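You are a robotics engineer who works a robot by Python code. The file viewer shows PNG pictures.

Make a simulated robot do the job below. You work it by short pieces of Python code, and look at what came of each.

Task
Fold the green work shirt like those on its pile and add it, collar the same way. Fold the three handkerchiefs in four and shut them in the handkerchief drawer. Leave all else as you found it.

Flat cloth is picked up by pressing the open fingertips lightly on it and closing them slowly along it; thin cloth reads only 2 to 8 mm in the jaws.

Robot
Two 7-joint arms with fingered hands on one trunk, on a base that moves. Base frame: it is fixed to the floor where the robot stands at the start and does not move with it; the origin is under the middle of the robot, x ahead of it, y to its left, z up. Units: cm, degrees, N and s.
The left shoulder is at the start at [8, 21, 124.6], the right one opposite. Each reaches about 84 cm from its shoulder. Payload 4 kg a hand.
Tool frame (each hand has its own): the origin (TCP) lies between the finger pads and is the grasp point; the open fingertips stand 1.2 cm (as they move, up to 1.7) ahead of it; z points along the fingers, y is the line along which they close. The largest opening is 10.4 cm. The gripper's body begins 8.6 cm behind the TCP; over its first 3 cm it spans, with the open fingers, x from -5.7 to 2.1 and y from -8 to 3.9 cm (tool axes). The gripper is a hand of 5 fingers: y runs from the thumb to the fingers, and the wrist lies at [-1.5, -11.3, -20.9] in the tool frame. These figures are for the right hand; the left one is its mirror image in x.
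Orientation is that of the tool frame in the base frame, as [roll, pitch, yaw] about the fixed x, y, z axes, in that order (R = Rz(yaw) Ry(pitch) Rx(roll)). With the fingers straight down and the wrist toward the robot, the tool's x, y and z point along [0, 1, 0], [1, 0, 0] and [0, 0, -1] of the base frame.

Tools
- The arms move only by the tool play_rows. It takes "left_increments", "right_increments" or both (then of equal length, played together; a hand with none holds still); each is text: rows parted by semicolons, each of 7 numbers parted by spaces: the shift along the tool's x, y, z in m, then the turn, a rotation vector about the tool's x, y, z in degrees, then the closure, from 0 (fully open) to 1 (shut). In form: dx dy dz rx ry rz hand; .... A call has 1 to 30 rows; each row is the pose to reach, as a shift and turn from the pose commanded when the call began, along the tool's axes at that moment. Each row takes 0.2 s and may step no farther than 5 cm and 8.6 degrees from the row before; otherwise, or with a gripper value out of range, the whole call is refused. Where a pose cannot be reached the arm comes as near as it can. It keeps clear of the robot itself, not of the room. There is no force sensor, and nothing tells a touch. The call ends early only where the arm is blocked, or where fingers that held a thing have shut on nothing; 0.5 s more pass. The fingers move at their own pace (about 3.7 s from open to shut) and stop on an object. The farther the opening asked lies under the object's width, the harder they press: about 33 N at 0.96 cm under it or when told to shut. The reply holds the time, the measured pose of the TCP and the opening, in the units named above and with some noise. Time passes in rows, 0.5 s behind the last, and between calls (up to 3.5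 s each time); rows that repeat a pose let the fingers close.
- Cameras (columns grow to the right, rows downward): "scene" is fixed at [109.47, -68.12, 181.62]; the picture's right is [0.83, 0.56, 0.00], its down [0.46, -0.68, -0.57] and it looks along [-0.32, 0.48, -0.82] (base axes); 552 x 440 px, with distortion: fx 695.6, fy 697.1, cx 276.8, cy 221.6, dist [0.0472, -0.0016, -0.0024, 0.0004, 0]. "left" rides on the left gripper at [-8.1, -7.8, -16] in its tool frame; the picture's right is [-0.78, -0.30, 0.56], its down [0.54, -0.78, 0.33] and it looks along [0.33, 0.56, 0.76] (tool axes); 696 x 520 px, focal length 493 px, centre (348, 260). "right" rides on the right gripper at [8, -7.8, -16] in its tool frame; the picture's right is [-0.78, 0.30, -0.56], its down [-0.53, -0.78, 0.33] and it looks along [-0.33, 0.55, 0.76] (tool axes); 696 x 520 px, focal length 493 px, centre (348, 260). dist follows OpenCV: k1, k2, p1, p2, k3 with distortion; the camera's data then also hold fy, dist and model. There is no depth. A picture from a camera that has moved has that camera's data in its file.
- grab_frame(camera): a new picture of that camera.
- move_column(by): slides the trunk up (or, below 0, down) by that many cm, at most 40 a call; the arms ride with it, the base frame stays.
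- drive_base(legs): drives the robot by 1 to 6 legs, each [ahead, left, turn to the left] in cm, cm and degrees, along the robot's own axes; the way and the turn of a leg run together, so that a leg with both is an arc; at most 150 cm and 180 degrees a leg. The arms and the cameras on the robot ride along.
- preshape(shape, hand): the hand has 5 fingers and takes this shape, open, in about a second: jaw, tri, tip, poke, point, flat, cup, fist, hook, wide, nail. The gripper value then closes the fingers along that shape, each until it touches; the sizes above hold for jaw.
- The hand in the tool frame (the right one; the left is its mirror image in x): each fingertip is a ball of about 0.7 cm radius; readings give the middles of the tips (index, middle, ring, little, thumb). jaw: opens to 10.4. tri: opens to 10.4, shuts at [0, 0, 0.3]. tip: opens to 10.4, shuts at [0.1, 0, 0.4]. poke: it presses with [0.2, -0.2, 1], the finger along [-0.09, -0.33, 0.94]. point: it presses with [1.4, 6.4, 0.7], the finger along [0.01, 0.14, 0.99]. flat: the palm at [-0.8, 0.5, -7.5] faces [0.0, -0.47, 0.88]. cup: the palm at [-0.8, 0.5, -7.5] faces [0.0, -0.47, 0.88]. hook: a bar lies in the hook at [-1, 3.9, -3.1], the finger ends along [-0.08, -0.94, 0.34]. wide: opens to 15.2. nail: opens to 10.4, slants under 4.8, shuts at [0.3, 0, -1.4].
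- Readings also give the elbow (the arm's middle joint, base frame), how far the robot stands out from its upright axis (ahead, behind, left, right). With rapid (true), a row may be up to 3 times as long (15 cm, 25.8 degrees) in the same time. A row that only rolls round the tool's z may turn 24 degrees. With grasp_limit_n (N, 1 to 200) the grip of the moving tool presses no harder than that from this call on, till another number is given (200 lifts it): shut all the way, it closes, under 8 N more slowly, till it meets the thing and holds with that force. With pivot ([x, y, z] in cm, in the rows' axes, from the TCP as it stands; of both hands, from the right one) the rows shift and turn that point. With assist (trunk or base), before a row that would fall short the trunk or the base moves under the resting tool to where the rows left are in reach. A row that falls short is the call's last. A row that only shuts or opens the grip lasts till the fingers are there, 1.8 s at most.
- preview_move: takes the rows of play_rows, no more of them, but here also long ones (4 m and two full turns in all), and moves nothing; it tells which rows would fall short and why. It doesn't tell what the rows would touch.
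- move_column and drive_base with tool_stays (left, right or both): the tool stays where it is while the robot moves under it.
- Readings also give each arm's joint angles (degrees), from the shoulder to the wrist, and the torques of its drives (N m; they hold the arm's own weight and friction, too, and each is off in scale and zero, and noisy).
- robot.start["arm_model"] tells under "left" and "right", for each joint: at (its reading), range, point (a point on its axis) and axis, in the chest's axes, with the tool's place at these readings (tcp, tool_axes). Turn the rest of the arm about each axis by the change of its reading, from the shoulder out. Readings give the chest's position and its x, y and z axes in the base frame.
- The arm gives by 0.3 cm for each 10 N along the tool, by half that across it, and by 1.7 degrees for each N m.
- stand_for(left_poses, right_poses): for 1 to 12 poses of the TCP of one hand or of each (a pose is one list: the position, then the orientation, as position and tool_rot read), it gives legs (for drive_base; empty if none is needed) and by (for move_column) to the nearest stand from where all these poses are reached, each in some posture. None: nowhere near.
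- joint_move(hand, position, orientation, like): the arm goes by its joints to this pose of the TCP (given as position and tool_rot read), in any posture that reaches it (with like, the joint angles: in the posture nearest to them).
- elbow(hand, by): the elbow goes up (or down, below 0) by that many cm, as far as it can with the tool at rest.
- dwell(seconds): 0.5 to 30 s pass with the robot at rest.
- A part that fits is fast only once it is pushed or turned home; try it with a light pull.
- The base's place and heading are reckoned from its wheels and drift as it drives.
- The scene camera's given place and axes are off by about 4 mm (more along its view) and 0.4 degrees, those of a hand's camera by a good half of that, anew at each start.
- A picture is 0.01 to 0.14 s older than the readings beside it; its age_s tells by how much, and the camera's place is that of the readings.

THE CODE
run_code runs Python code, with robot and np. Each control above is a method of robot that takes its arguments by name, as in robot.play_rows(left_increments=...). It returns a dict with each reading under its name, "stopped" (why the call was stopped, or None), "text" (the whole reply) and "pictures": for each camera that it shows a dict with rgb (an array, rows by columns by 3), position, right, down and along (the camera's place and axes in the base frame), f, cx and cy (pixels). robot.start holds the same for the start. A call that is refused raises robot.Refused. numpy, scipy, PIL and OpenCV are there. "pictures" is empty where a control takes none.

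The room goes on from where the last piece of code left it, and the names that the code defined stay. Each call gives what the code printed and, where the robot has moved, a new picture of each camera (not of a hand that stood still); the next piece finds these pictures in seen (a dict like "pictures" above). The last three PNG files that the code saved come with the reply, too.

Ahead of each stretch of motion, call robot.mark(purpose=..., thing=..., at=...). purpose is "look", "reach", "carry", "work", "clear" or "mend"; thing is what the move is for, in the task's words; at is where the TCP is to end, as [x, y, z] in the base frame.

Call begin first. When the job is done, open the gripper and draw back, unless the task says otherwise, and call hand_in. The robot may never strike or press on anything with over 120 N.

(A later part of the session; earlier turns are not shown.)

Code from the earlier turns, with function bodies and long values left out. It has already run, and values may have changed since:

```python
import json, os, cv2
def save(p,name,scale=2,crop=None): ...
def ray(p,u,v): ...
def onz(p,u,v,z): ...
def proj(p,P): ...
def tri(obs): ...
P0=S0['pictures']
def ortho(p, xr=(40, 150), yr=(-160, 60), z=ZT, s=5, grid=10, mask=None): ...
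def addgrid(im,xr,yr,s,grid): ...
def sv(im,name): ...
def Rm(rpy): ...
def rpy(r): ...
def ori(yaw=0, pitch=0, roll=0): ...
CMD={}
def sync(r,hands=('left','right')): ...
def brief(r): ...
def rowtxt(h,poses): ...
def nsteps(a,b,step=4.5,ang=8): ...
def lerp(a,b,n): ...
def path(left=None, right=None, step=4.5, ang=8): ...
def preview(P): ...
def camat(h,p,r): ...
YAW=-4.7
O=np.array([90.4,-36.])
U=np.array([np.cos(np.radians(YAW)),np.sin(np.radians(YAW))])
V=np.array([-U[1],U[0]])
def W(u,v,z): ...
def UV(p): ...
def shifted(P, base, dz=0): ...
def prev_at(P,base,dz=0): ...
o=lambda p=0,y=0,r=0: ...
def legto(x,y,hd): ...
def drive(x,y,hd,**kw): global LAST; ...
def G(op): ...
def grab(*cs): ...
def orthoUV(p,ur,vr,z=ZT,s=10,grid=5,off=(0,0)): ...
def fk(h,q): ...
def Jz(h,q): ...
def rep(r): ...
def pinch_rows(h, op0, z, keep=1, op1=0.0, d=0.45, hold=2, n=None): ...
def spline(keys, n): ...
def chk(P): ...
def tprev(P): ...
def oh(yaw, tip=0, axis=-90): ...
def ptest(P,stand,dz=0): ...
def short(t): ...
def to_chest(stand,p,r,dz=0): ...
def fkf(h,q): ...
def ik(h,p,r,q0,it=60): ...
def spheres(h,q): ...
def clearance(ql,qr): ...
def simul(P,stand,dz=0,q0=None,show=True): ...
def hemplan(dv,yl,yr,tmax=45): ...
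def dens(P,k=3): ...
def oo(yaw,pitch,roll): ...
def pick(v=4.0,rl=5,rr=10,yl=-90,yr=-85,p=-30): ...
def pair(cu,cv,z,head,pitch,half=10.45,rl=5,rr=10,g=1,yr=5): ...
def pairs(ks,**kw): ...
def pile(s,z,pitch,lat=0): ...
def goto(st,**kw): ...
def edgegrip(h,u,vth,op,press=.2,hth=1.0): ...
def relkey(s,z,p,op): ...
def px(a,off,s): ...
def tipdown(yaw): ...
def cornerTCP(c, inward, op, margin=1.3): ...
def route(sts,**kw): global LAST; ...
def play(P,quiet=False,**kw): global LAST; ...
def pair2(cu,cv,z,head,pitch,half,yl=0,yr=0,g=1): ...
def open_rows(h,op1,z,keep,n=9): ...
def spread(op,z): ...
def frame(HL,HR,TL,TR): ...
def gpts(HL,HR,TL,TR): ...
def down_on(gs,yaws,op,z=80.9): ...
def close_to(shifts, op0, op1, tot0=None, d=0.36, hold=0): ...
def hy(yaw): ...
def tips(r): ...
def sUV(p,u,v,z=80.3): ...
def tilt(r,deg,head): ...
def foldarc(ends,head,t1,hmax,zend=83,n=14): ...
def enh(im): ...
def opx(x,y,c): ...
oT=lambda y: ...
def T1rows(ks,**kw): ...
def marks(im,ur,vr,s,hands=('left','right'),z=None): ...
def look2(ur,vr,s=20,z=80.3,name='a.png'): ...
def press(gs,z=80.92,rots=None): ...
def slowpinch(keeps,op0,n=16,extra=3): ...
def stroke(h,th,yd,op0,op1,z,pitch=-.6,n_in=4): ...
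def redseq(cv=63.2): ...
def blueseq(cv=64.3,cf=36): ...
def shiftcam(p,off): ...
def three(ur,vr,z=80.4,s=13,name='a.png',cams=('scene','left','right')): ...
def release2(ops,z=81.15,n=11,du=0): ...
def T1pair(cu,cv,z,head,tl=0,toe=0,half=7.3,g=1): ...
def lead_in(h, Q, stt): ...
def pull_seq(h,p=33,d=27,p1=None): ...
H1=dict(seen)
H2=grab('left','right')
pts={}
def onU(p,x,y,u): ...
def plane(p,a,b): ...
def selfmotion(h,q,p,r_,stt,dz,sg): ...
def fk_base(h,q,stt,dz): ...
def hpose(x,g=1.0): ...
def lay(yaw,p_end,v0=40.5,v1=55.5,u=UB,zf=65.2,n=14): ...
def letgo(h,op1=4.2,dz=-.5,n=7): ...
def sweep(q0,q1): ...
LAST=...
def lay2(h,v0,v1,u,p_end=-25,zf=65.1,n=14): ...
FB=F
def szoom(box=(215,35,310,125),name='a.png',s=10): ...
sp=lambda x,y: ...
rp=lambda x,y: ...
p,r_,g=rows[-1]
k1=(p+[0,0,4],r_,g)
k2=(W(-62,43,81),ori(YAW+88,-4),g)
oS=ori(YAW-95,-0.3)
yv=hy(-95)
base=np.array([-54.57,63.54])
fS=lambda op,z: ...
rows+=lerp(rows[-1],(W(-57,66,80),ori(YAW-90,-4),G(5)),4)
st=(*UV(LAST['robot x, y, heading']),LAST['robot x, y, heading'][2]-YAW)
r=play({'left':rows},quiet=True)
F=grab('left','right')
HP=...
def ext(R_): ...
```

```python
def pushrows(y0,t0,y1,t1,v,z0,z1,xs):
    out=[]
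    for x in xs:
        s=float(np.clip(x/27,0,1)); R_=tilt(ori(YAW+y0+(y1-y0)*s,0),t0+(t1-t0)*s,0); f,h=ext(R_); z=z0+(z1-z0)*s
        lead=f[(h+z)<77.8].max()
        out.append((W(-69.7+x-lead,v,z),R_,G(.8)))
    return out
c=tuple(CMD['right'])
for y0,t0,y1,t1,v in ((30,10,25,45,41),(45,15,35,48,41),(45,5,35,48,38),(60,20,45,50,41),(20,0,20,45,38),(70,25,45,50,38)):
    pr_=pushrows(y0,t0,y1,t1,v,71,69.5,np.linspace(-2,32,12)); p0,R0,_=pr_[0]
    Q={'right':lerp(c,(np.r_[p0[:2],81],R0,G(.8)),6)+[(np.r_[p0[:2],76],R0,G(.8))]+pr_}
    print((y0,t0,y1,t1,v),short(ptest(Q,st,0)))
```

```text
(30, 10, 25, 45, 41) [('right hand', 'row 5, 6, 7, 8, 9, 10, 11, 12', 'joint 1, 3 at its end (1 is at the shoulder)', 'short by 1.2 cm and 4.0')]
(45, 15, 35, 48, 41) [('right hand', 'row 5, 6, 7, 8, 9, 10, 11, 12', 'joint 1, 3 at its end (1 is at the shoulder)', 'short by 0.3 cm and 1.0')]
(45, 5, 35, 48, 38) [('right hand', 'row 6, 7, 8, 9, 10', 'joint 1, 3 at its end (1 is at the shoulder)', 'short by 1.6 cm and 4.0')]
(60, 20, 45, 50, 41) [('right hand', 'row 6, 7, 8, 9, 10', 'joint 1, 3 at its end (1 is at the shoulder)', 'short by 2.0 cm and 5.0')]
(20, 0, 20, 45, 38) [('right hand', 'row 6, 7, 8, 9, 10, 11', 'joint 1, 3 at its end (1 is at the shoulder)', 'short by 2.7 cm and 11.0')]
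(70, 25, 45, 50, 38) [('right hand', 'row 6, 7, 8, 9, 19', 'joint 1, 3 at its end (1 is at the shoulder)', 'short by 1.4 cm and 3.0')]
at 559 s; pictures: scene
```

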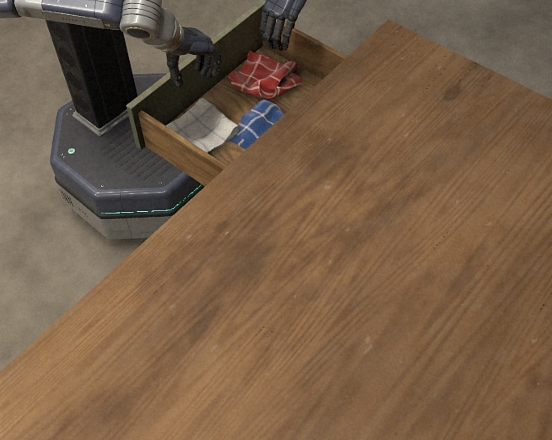

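```python
def test_push(y0,t0,y1,t1,v,dz,stt=None,z0=71,z1=69.5):
    pr_=pushrows(y0,t0,y1,t1,v,z0,z1,np.linspace(-2,32,12)); p0,R0,_=pr_[0]
    Q={'right':lerp(c,(np.r_[p0[:2],81],R0,G(.8)),6)+[(np.r_[p0[:2],76],R0,G(.8))]+pr_}
    return short(ptest(Q,stt or st,dz))
for a in ((85,15,55,48,43,0),(85,15,55,48,43,-12),(60,15,45,48,43,-12),(60,20,45,48,43,-20),(75,20,50,48,43,-12),(45,15,35,48,43,-20)):
    print(a,test_push(*a))
for du in (-6,-10):
  for dz in (0,-12):
    print(du,dz,test_push(55,20,45,48,43,dz,(st[0]+du,st[1],st[2])))
```

```text
(85, 15, 55, 48, 43, 0) OK
(85, 15, 55, 48, 43, -12) OK
(60, 15, 45, 48, 43, -12) [('right hand', 'row 8', 'joint 3 at its end (1 is at the shoulder)', 'short by 3.6 cm and 0.0')]
(60, 20, 45, 48, 43, -20) [('right hand', 'row 6, 7, 8', "the arm would meet the robot's body", 'short by 2.6 cm and 7.0')]
(75, 20, 50, 48, 43, -12) [('right hand', 'row 8', 'joint 3 at its end (1 is at the shoulder)', 'short by 0.5 cm and 0.0')]
(45, 15, 35, 48, 43, -20) [('right hand', 'row 5, 6, 7, 8', "the arm would meet the robot's body", 'short by 1.0 cm and 3.0')]
-6 0 [('right hand', 'row 8, 18, 19', 'joint 3 at its end (1 is at the shoulder)', 'short by 4.9 cm and 0.0')]
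-6 -12 OK
-10 0 [('right hand', 'row 17, 18, 19', 'joint 4 at its end (1 is at the shoulder)', 'short by 0.9 cm and 1.0')]
-10 -12 OK
at 559 s; pictures: scene
```

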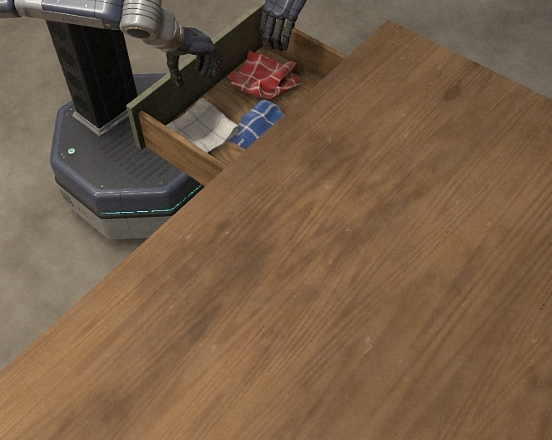

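```python
PA=(85,15,55,48,42,71.3,69.8)
xs=[-1.2,-.2,.8,2,3.6,5.5,7.7,10,12.3,14.6,17,19.3,21.5,23.5,25.3,26.8,28,28.8,29.3]
pr_=pushrows(*PA,xs); p0,R0,_=pushrows(*PA,[-2])[0]
def handle_gap(p,R_,x):
    Q=np.array([p+R_.apply(a) for a,_ in HP]); rad=np.array([r for _,r in HP]); uv=np.array([UV(a) for a in Q])
    pts_=[(-69.85+max(x,0)-d,47.2,67.7) for d in np.linspace(0,3.8,8)]+[(-73.7+max(x,0),v,67.7) for v in np.linspace(47.2,59,12)]
    return round(float((np.linalg.norm(np.c_[uv,Q[:,2]][:,None]-np.array(pts_)[None],axis=2)-rad[:,None]-.55).min()),1)
print([handle_gap(p,R_,x) for (p,R_,g),x in zip(pr_,xs)][::3])
P=path(right=[(np.r_[p0[:2]+U*2,81.5],R0,G(1.8)),(np.r_[p0[:2],77],R0,G(.8)),(p0,R0,G(.8))],left=[(W(-59,71,87),ori(YAW-86,0),G(5)),(W(-60,75,90),ori(YAW-83,0),G(5)),(W(-61,78,92),ori(YAW-80,0),G(5))],step=2.6)
PP={'right':P['right']+pr_,'left':P['left']+[P['left'][-1]]*len(pr_)}
chk(PP); assert tprev(PP)
for p,R_,g in P['right']:
    Q=np.array([p+R_.apply(a) for a,_ in HP]); rad=np.array([r for _,r in HP]); u_=np.array([UV(a)[0] for a in Q])
    d=np.hypot(np.maximum(np.abs(u_+68.85)-.85,0),np.maximum(Q[:,2]-76.35,0))-rad; print(round(d.min(),1),end=' ')
```

```text
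[4.6, 4.1, 3.9, 3.7, 3.5, 3.4, 3.4]
right max step 2.6 max turn 3.96 min z 69.8
left max step 2.55 max turn 1.5 min z 81.4
4.5 3.7 3.8 4.3 5.3 3.9 3.3 2.2 2.0 1.9
at 559 s; pictures: scene
```

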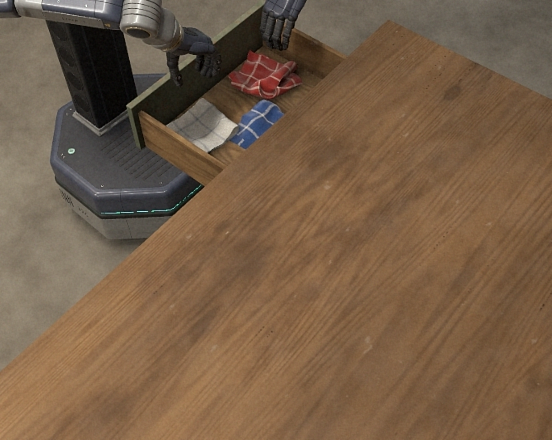

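```python
robot.mark(purpose='reach',thing='handkerchief drawer, front',at=p0.round(1).tolist())
r=play(P,quiet=True,grasp_limit_n=30); tips(r)
robot.mark(purpose='work',thing='handkerchief drawer, push shut',at=pushrows(*PA,[31.3])[0][0].round(1).tolist())
r=play({'right':pr_[:14]},quiet=True); tips(r); print('lag',UV(CMD['right'][0])-UV(r['right_position']),r['right_joint torques'],r['right_fingertips'])
F=grab('left','right'); sv(orthoUV(F['left'],(-60,-34),(30,80),z=76.35,s=20,grid=2),'a.png'); sv(F['left']['rgb'],'b.png')
```

```text
l op 5.01 z 91.97 i [3.13, 0.36] m [3.2, 0.39] t [-3.34, 0.24] | r op 0.75 z 71.27 i [1.08, 0.37] m [1.08, 0.42] t [-1.19, 0.32]
l op 5.01 z 91.96 i [3.13, 0.36] m [3.2, 0.39] t [-3.34, 0.24] | r op 0.75 z 69.83 i [1.08, 0.37] m [1.08, 0.42] t [-1.19, 0.32]
lag [ 0.66 -0.58] [2.74, 19.59, 5.8, -0.94, 0.8, 2.61, -0.06] [[0.6, 1.08, 0.37], [-1.06, 1.08, 0.42], [-2.72, 1.01, -0.13], [-3.93, 1.26, -1.24], [0.1, -1.19, 0.32]]
at 566 s; pictures: scene, right, left, a.png, b.png
```

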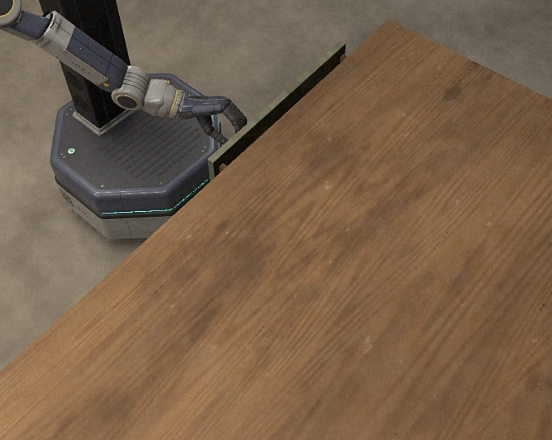

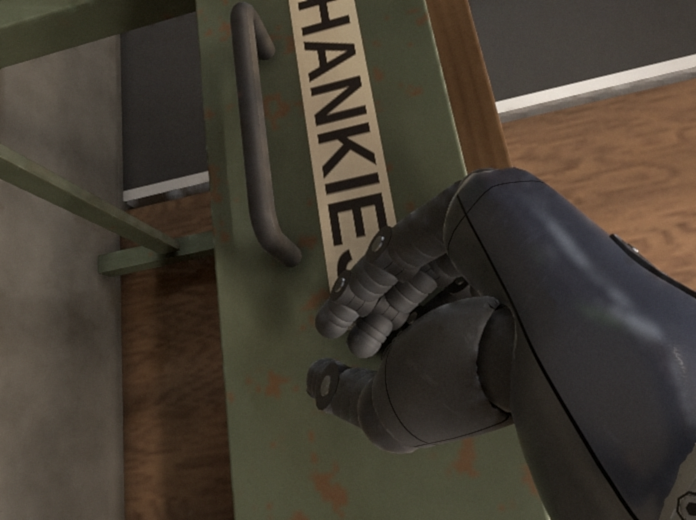

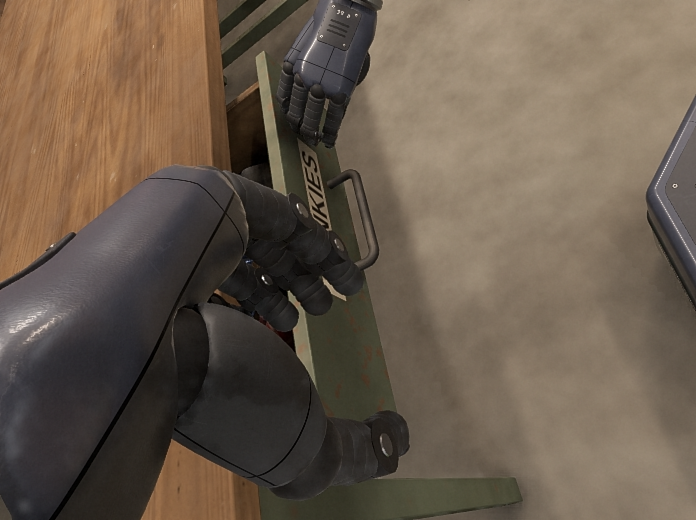

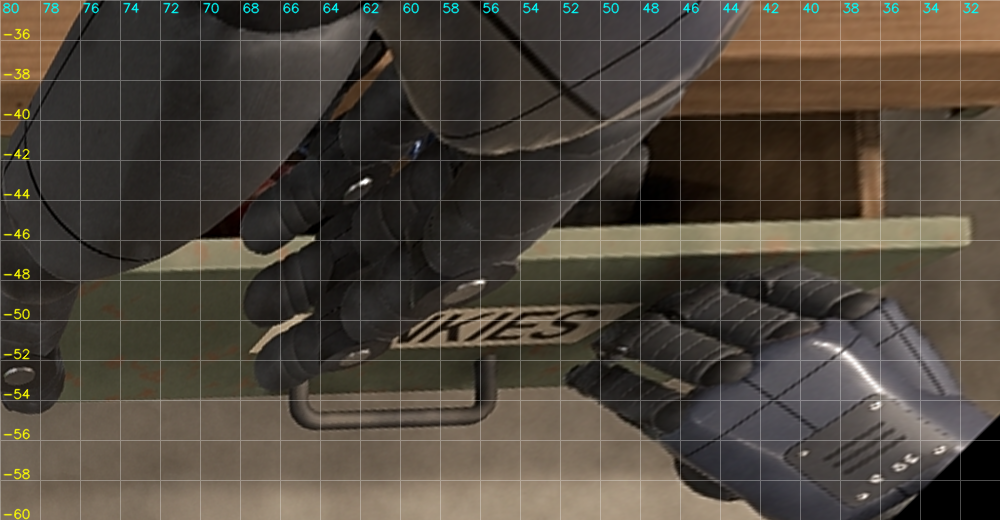

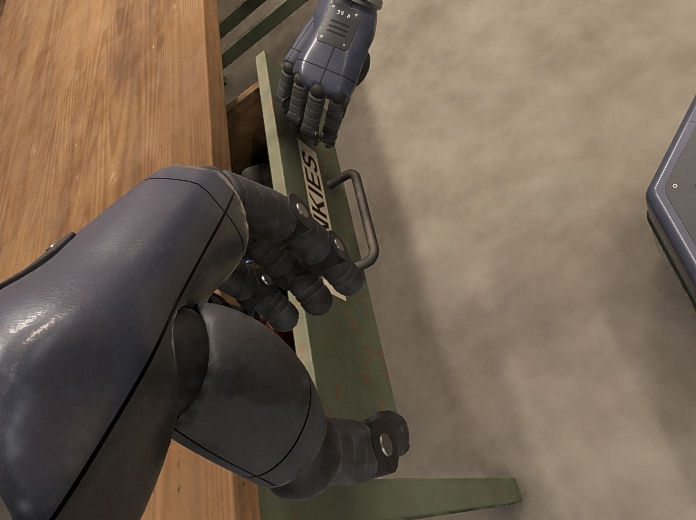

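```python
def slabgap(p,R_):
    A=[np.array(a) for a,_ in HP]; rad=[r for _,r in HP]
    for i,j in ((5,9),(6,10),(7,11),(8,12)):
        for t in (.33,.66): A.append(A[i]*(1-t)+A[j]*t); rad.append(1.1)
    Q=np.array([p+R_.apply(a) for a in A]); u_=np.array([UV(a)[0] for a in Q])
    d=np.hypot(np.maximum(-40.7-u_,0),np.maximum(np.maximum(76.9-Q[:,2],Q[:,2]-80.05),0))-np.array(rad); return round(float(d.min()),1),int(d.argmin())
for t1,z1 in ((48,69.8),(48,68),(52,67.5),(56,67.5)):
    p,R_,g=pushrows(85,15,55,t1,42,71.3,z1,[32])[0]; print(t1,z1,slabgap(p,R_),handle_gap(p,R_,31.3),short(ptest({'right':lerp(tuple(CMD['right']),(p,R_,g),4)},st,0)))
print(onU(F['left'],228,100,-40.6),UV(onz(F['left'],208,100,80.05)))
```

```text
48 69.8 (-1.1, 25) 3.4 OK
48 68 (-0.4, 26) 2.2 OK
52 67.5 (0.2, 26) 1.7 [('right hand', 'row 4', 'joint 4 at its end (1 is at the shoulder)', 'short by 0.7 cm and 1.0')]
56 67.5 (0.5, 25) 1.6 [('right hand', 'row 4', 'joint 4 at its end (1 is at the shoulder)', 'short by 1.4 cm and 2.0')]
(array([-40.6 ,  36.46]), np.float64(77.01)) [-40.45  38.86]
at 566 s; pictures: scene
```

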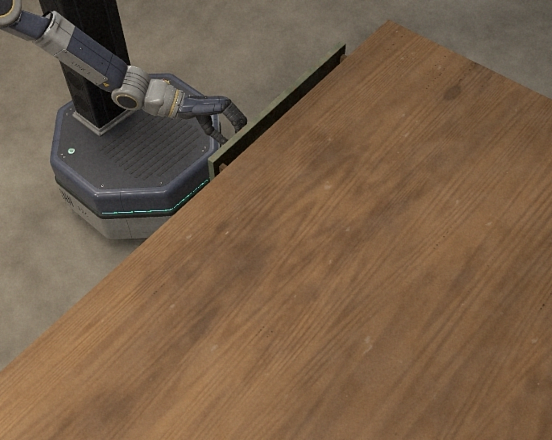

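```python
def endpose(yaw,t,z,x,v=42.3):
    R_=tilt(ori(YAW+yaw,0),t,0); f,h=ext(R_); lead=f[(h+z)<77.3].max(); return (W(-69.7+x-lead,v,z),R_,G(.8))
for yaw,t,z in ((55,62,68.5),(45,62,68.5),(35,60,68.5),(25,58,68.5),(45,70,69.5),(30,68,70),(15,60,69)):
    e=endpose(yaw,t,z,32); m_=endpose(yaw,t,z,26.5)
    rows=lerp(tuple(CMD['right']),m_,4)+lerp(m_,e,3)
    print(yaw,t,z,slabgap(*e[:2]),handle_gap(*e[:2],31.3),[short(ptest({'right':rows},st,dz))[:70] for dz in (0,-10)])
```

```text
55 62 68.5 (0.1, 8) 2.1 ["[('right hand', 'row 6, 7', 'joint 4 at its end (1 is at the shoulder)", 'OK']
45 62 68.5 (0.2, 8) 2.7 ["[('right hand', 'row 5, 6, 7', 'joint 4 at its end (1 is at the should", 'OK']
35 60 68.5 (0.1, 25) 2.8 ["[('right hand', 'row 5, 6, 7', 'joint 4 at its end (1 is at the should", 'OK']
25 58 68.5 (0.3, 25) 2.9 ["[('right hand', 'row 5, 6, 7', 'joint 4 at its end (1 is at the should", 'OK']
45 70 69.5 (-0.3, 8) 3.1 ["[('right hand', 'row 4, 5, 6, 7', 'joint 4 at its end (1 is at the sho", 'OK']
30 68 70 (-0.4, 8) 3.5 ["[('right hand', 'row 4, 5, 6, 7', 'joint 4 at its end (1 is at the sho", 'OK']
15 60 69 (0.5, 25) 3.2 ["[('right hand', 'row 4, 5, 6, 7', 'joint 4 at its end (1 is at the sho", 'OK']
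at 566 s; pictures: scene
```

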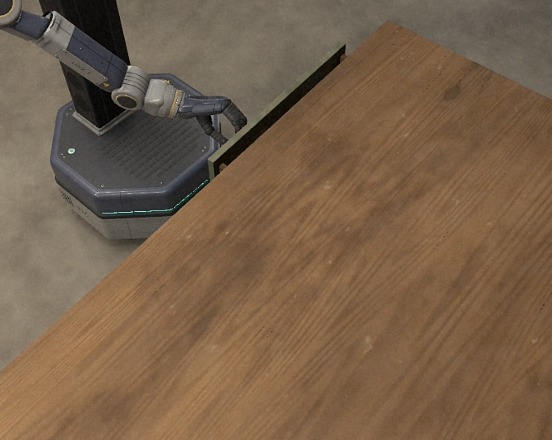

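```python
for yaw,t,z in ((25,58,66.5),(35,58,66.5),(20,55,66.5),(45,58,66.5)):
    e=endpose(yaw,t,z,32,41.8); m_=endpose(yaw,t,z,26,41.8)
    rows=lerp(tuple(CMD['right']),m_,6)+lerp(m_,e,3); f,h=ext(e[1])
    print(yaw,t,z,slabgap(*e[:2]),handle_gap(*e[:2],31.3),'lead idx',f.argmax(),'contact z',z+h[f.argmax()]-.7,short(ptest({'right':rows},st,-12))[:70])
```

```text
25 58 66.5 (2.1, 26) 2.6 lead idx 2 contact z 68.1 OK
35 58 66.5 (1.8, 25) 2.0 lead idx 2 contact z 68.39999999999999 OK
20 55 66.5 (2.1, 26) 2.9 lead idx 2 contact z 67.89999999999999 OK
45 58 66.5 (1.6, 25) 1.4 lead idx 2 contact z 68.6 OK
at 566 s; pictures: scene
```

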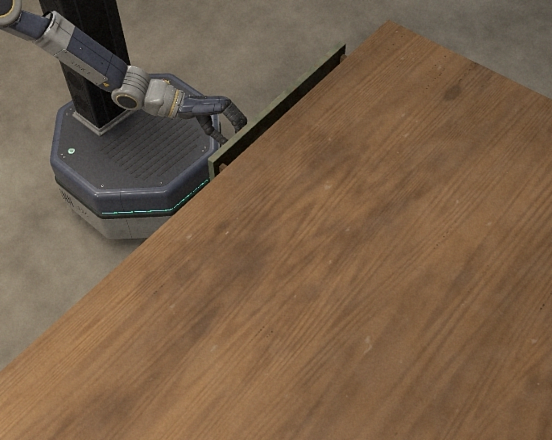

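```python
r=robot.move_column(by=-12,tool_stays='right'); LAST=r; sync(r); brief(r)
EP=lambda x:endpose(30,58,66.5,x,41.8)
rows=lerp(tuple(CMD['right']),EP(22.6),5)+[EP(x) for x in (23.6,24.8,26.2,27.6,28.8,29.8,30.5)]
assert tprev({'right':rows+[EP(32.5)]})
r=play({'right':rows},quiet=True)
def lagrep(x): 
    lag=UV(CMD['right'][0])[0]-UV(r['right_position'])[0]; print(x,'u',UV(r['right_position'])[0],'lag',round(lag,2),r['right_joint torques'],r['right_fingertips'][1:3]); return lag
l0=lagrep(30.5)
F=grab('left','right'); sv(orthoUV(F['left'],(-50,-34),(30,80),z=67.7,s=20,grid=2),'a.png'); sv(F['left']['rgb'],'b.png')
```

```text
t 569.3 stopped None base [-8.99, 26.49, -5.1] chest [-8.99, 26.53, 112.58]
  left [36.0, 46.72, 79.99] [-179.9, 0.0, 5.3] open 5.01 q [65.0, 42.8, -63.6, 91.2, 75.3, -95.4, -66.2] elb [9.2, 64.6, 90.0]
  right [44.54, 10.37, 69.83] [153.8, 36.4, 136.0] open 0.75 q [70.7, 30.6, -103.5, 82.6, 70.6, -10.7, -81.8] elb [-1.1, -10.9, 87.0]
30.5 u -41.03 lag 0.03 [2.2, 18.07, 4.38, 0.61, 0.85, 1.23, 0.04] [[-1.06, 1.08, 0.42], [-2.73, 1.23, -0.02]]
at 572 s; pictures: scene, right, left, a.png, b.png
```

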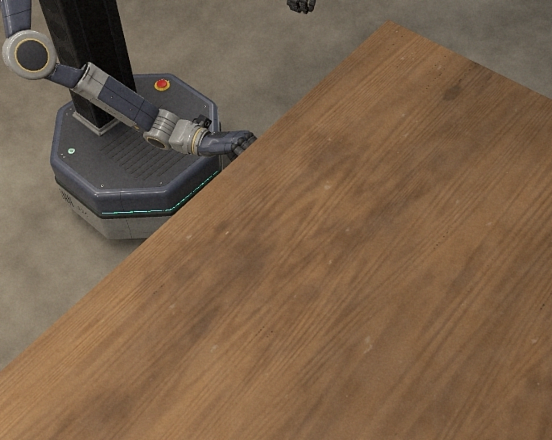

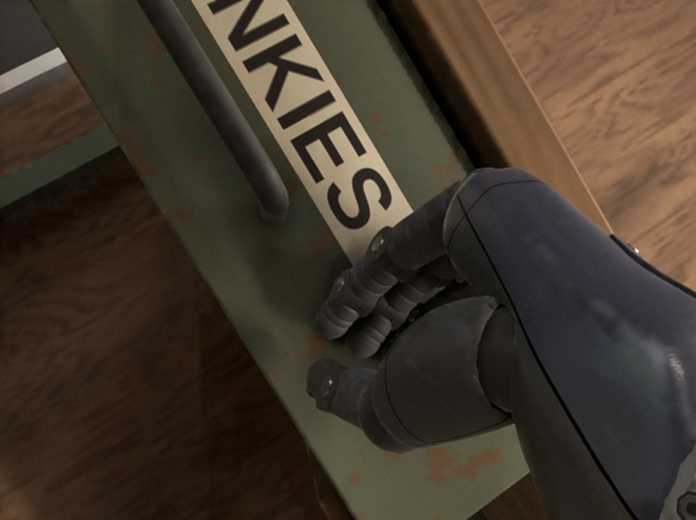

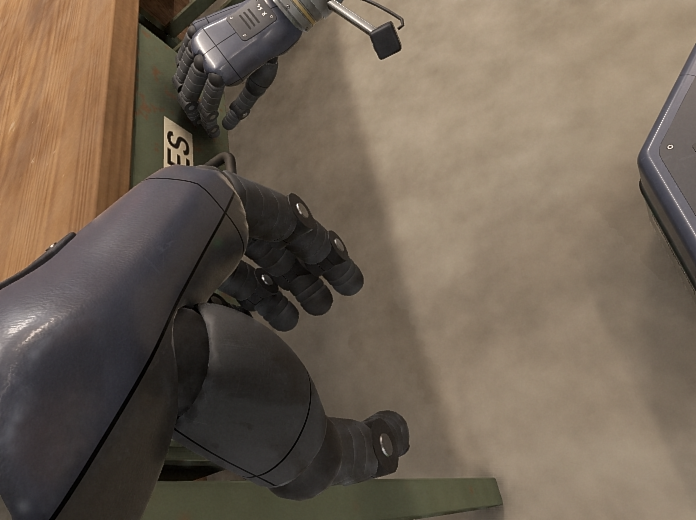

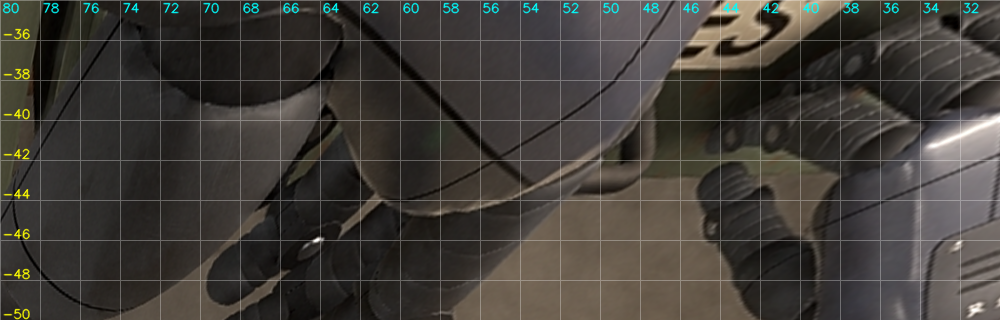

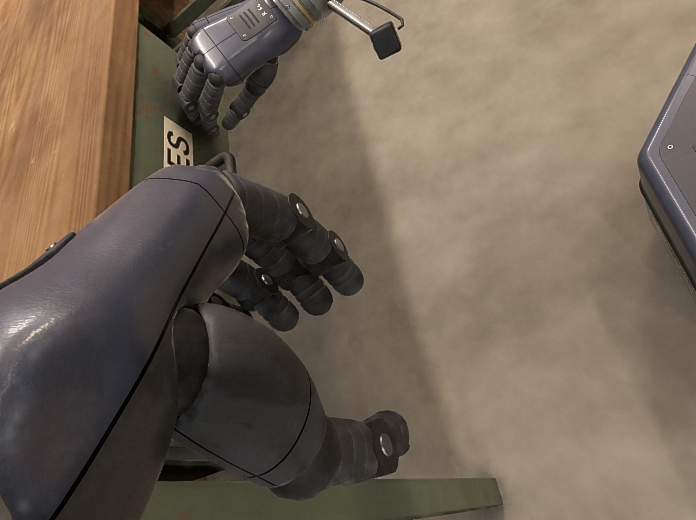

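```python
X,e=tri([(F['left'],164,117),(F['right'],412,210)]); print('label TR',UV(X),X[2],e)
print('bench edge',UV(onz(F['left'],106,90,80.05)),'slab bottom',onU(F['left'],135,90,-40.6))
for x in (31.1,31.6,32.0):
    r=play({'right':[EP(x)]},quiet=True)
    if lagrep(x)>0.4: break
F=grab('left','right'); sv(np.hstack([F['left']['rgb'][:260,:348],F['right']['rgb'][:260,200:548]]),'a.png'); save(np.hstack([F['left']['rgb'][:260,:348],F['right']['rgb'][:260,200:548]]),'a.png',2)
```

```text
label TR [-39.44  44.71] 72.94 [0.14 0.14]
bench edge [-41.    47.89] slab bottom (array([-40.6 ,  45.07]), np.float64(77.13))
31.1 u -40.67 lag 0.27 [2.91, 18.91, 4.91, 0.06, 1.17, 0.96, 0.0] [[-0.98, 0.93, 0.32], [-2.68, 1.06, 0.03]]
31.6 u -40.49 lag 0.59 [3.31, 21.71, 5.61, -0.73, 1.46, 0.71, -0.02] [[-1.09, 0.78, 0.24], [-2.62, 0.82, -0.14]]
at 573 s; pictures: scene, right, a.png
```

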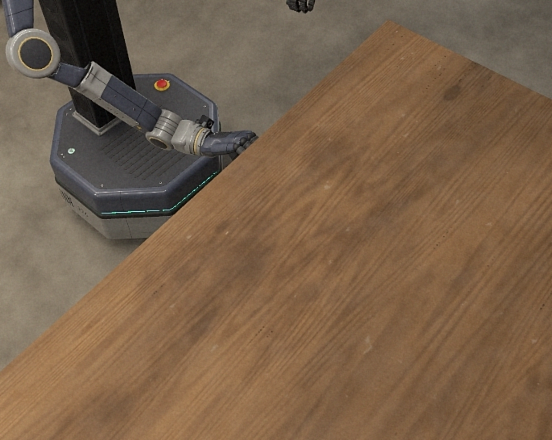

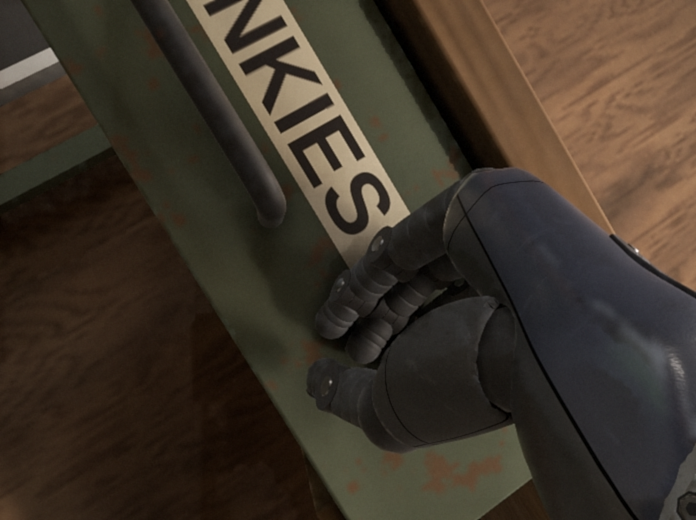

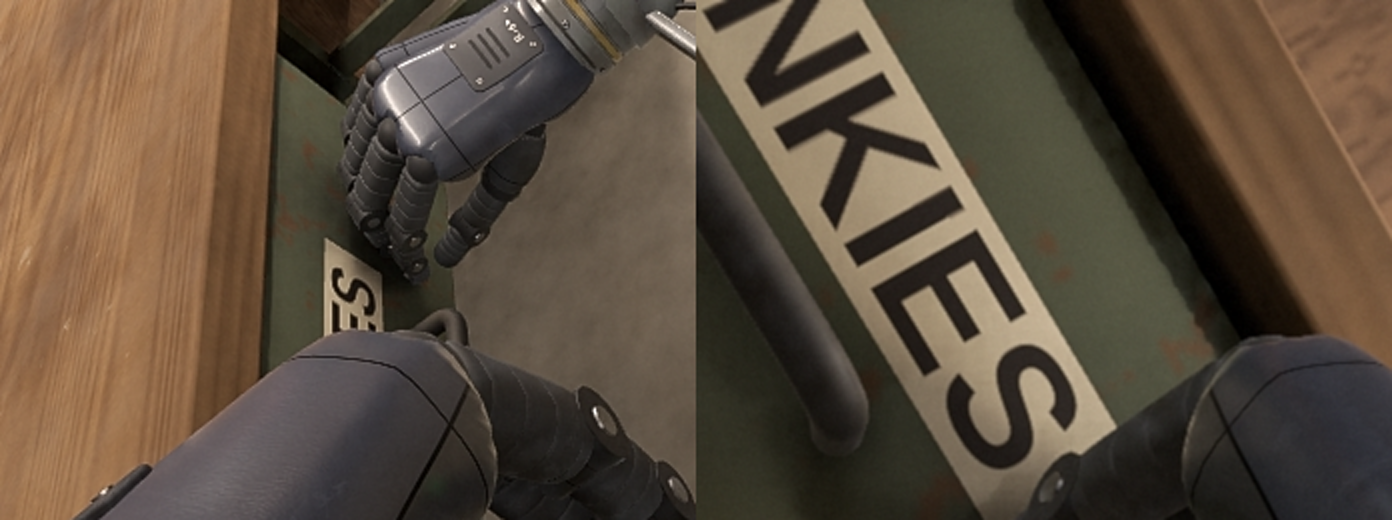

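```python
def uzview(p,uplane,vr,zr,s=30):
    H=int((zr[1]-zr[0])*s);Wd=int((vr[1]-vr[0])*s); zs=zr[1]-(np.arange(H)+.5)/s; vs=vr[1]-(np.arange(Wd)+.5)/s
    A,B=np.meshgrid(zs,vs,indexing='ij'); X=np.c_[O+uplane*U+B.reshape(-1,1)*V,A.reshape(-1)]
    uv,Z=proj(p,X); return cv2.remap(p['rgb'],uv[:,0].reshape(H,Wd).astype('f4'),uv[:,1].reshape(H,Wd).astype('f4'),cv2.INTER_CUBIC)
def edge_u(p,v0,v1,z=80.05,ur=(-46,-36)):
    im=orthoUV(p,ur,(v0,v1),z=z,s=20,grid=0).astype('f4').mean(2).mean(1); d=np.gradient(cv2.GaussianBlur(im[:,None],(0,0),1)[:,0])
    idx=np.argsort(-np.abs(d)); out=[]
    for i in idx:
        if all(abs(i-j)>6 for j,_ in out): out.append((i,round(float(d[i]),1)))
        if len(out)==3: break
    return [(round(ur[1]-(i+.5)/20,2),g) for i,g in out]
print('before: right cam',edge_u(H2['right'],42,47),'left H1',edge_u(H1['left'],64,68),'left H2',edge_u(H2['left'],44,47))
print('now: left',edge_u(F['left'],42,47))
X,e=tri([(F['left'],162.3,118.5),(F['right'],409.5,213.5)]); print('label TR now',UV(X),X[2],e,'| before',UV(pts['label TR']),pts['label TR'][2])
sv(np.hstack([orthoUV(p,(-48,-34),(30,60),z=80.05,s=22,grid=2) for p in (H2['right'],F['left'])]),'a.png')
save(np.hstack([F['left']['rgb'][0:100,110:230],P0['left']['rgb'][190:290,520:640]]),'b.png',6)
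```

```text
before: right cam [(np.float64(-45.22), 23.3), (np.float64(-45.58), -10.2), (np.float64(-41.08), -6.6)] left H1 [(np.float64(-41.72), -3.7), (np.float64(-38.17), 2.5), (np.float64(-39.22), -2.3)] left H2 [(np.float64(-42.28), -2.3), (np.float64(-39.88), 1.9), (np.float64(-37.12), -1.8)]
now: left [(np.float64(-44.88), -10.0), (np.float64(-40.98), -5.8), (np.float64(-45.32), 3.4)]
label TR now [-39.3   44.75] 72.96 [0.23 0.23] | before [-39.09  43.62] 72.82
at 573 s; pictures: a.png, b.png
```

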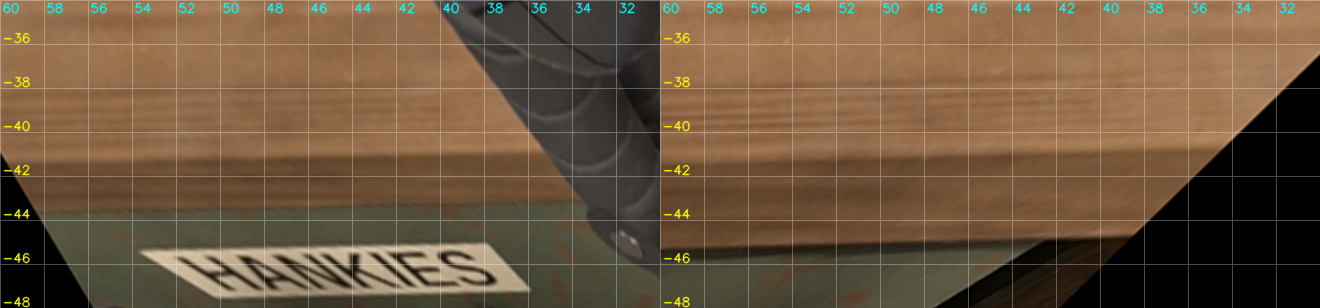

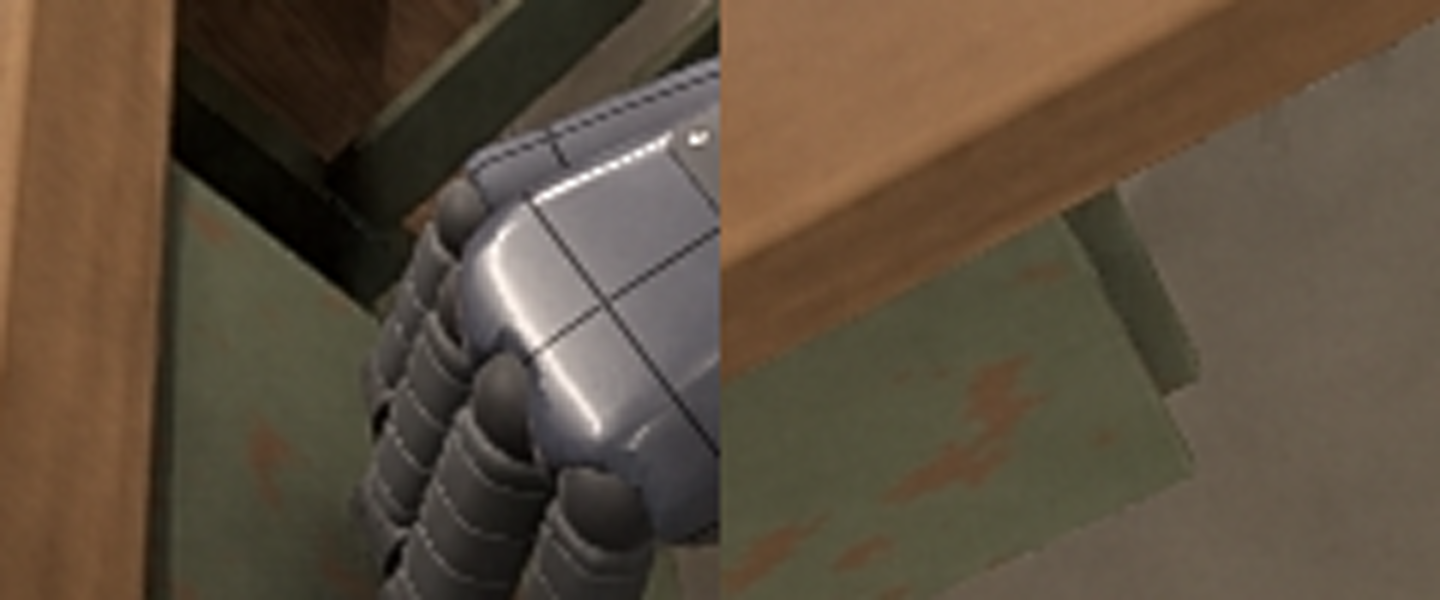

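```python
def labelshift(a,b):
    g=lambda p:cv2.cvtColor(p['rgb'][130:165,150:186],cv2.COLOR_RGB2GRAY).astype('f4')
    w=np.eye(2,3,dtype='f4'); cv2.findTransformECC(g(a),g(b),w,cv2.MOTION_TRANSLATION); return w[:,2].round(2)
prev=F['left']
for x in (32.0,32.4):
    r=play({'right':[EP(x)]},quiet=True); l=lagrep(x); cur=grab('left')['left']; s=labelshift(prev,cur); print('  label moved px',s); prev=cur
    if l>0.85 and abs(s[0])<0.6: break
```

```text
32.0 u -40.44 lag 0.94 [3.25, 25.65, 6.71, -1.13, 1.59, 0.75, -0.05] [[-1.16, 0.67, 0.3], [-2.73, 0.68, -0.11]]
  label moved px [0.12 1.04]
at 574 s; pictures: scene
```

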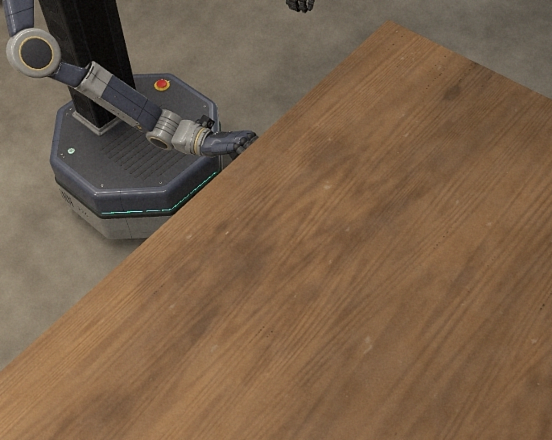

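```python
robot.mark(purpose='clear',thing='handkerchief drawer',at=W(-58,36,78).round(1).tolist())
p,R_,g=CMD['right']
P=path(right=[(p-np.r_[U*4,0],R_,g),(W(-50,40,70),tilt(ori(YAW+40,0),45,0),G(4)),(W(-58,36,78),tilt(ori(YAW+55,0),20,0),G(8))],left=[(CMD['left'][0],CMD['left'][1],G(5.5)),(CMD['left'][0],CMD['left'][1],G(7)),(CMD['left'][0],CMD['left'][1],G(8))],step=2.6)
chk(P); assert tprev(P); r=play(P,quiet=True); brief(r)
F=grab('left','right','scene'); save(np.hstack([F['left']['rgb'],F['right']['rgb']]),'a.png',1)
```

```text
left max step 0.0 max turn 0.0 min z 79.99
right max step 2.53 max turn 5.82 min z 66.5
t 577.5 stopped None base [-8.99, 26.49, -5.1] chest [-8.81, 26.44, 112.55]
  left [36.1, 46.66, 79.94] [-179.9, 0.0, 5.3] open 7.98 q [65.1, 42.8, -63.5, 91.3, 75.3, -95.5, -66.1] elb [9.1, 64.6, 89.9]
  right [36.04, 4.22, 78.1] [168.2, 16.0, 138.1] open 8.16 q [58.8, 93.5, -132.9, 107.6, 157.0, 9.5, -91.5] elb [8.8, -22.6, 115.8]
at 577 s; pictures: scene, right, left, a.png
```

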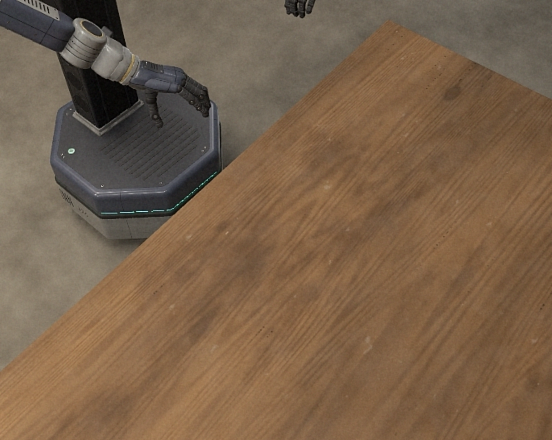

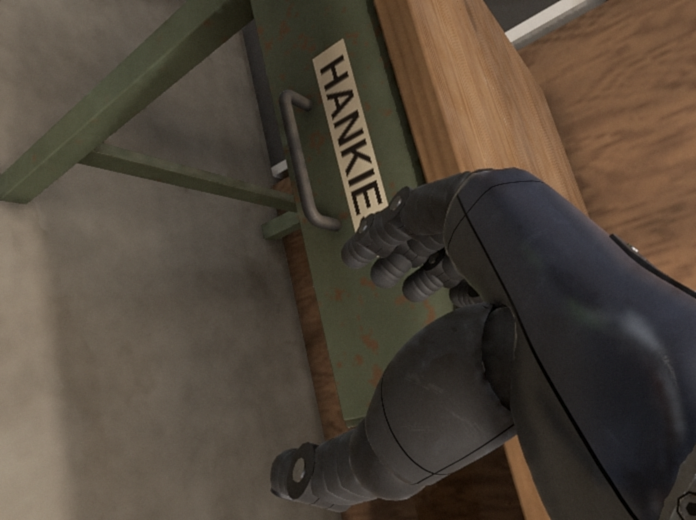

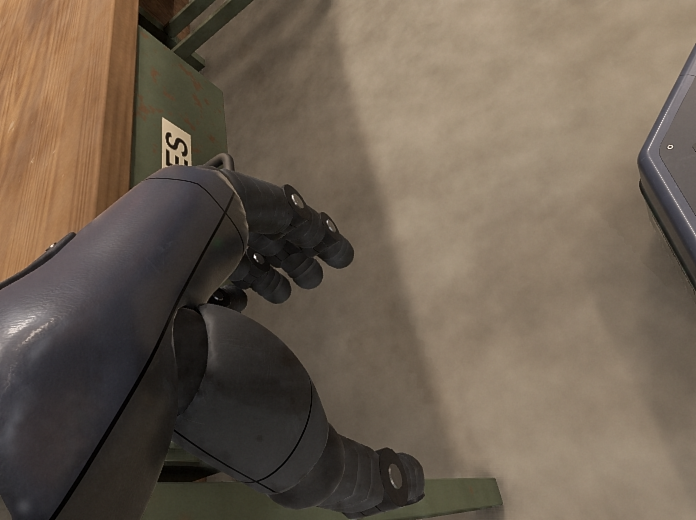

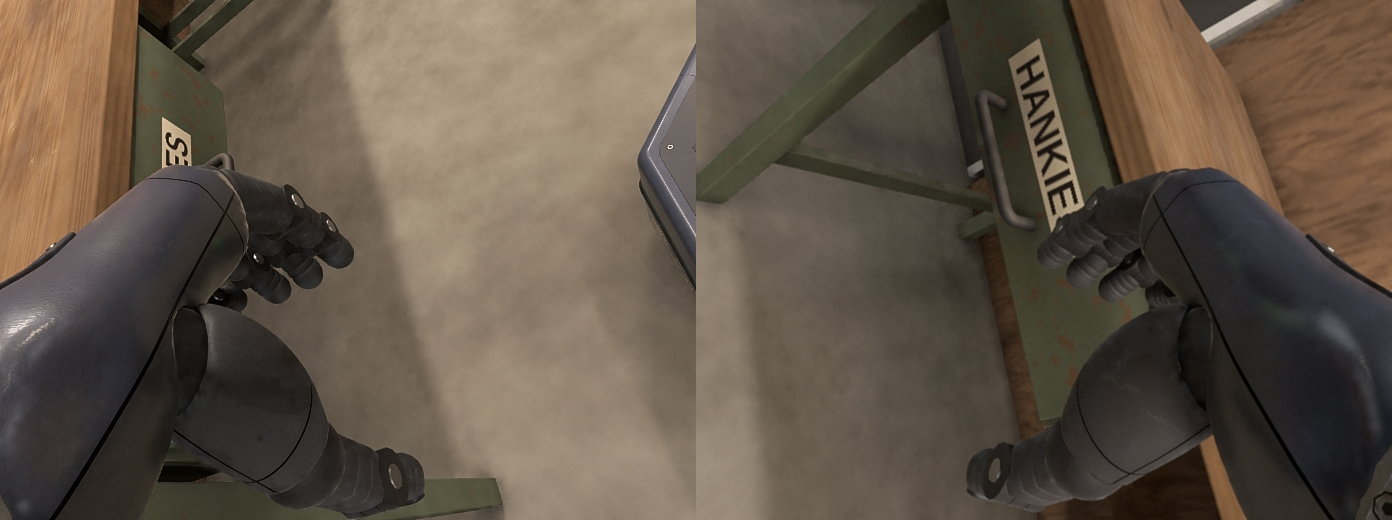

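```python
for nm,p in (('before',H2['right']),('now',F['right'])):
    e=edge_u(p,54,60,ur=(-43,-39)); l=edge_u(p,54,60,z=72.88,ur=(-39.9,-37.5)); print(nm,'bench edge',e[0],'label top',l[0],'recess',round(l[0][0]-e[0][0],2))
sv(np.hstack([uzview(p,u_,(44,68),(62,82),s=26) for p,u_ in ((H2['right'],-39.3),(F['right'],-39.4))]),'a.png')
save(FB['left'],'b.png',4,(0,0,200,130))
```

```text
before bench edge (np.float64(-41.32), -5.4) label top (np.float64(-39.52), 18.8) recess 1.8
now bench edge (np.float64(-42.28), -2.3) label top (np.float64(-39.67), 9.9) recess 2.61
at 577 s; pictures: a.png, b.png
```

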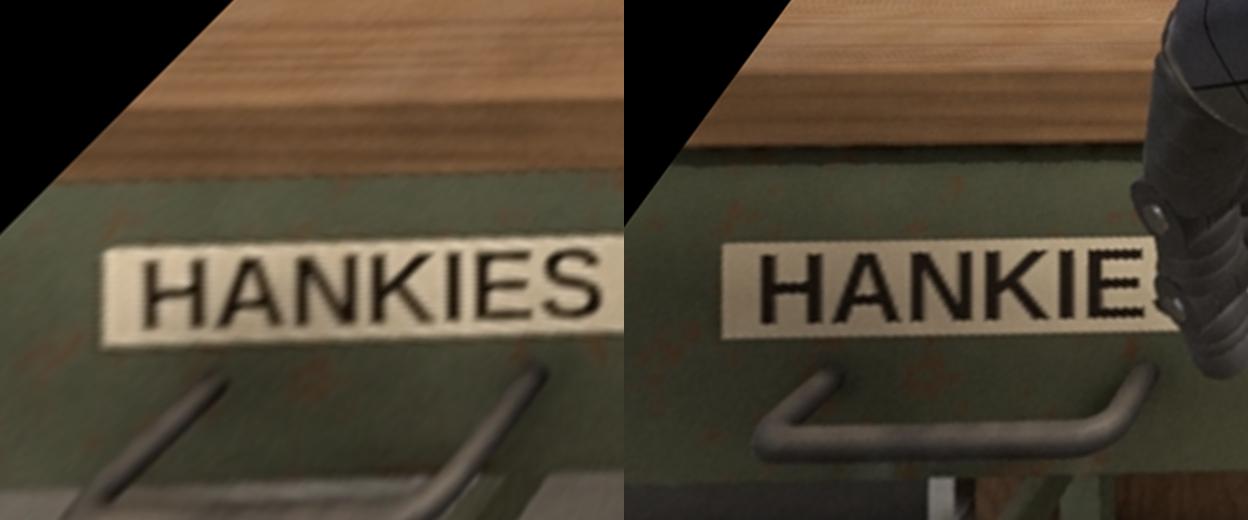

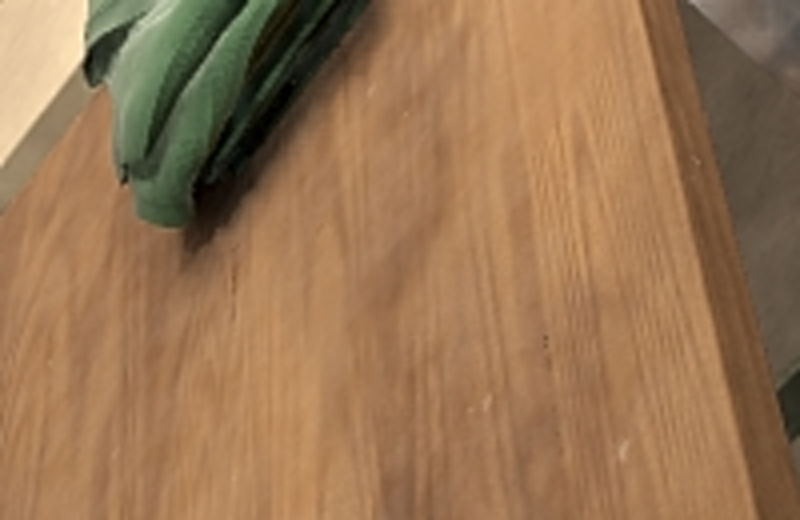

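Request:
hand_in()

```text
Handed in.
```

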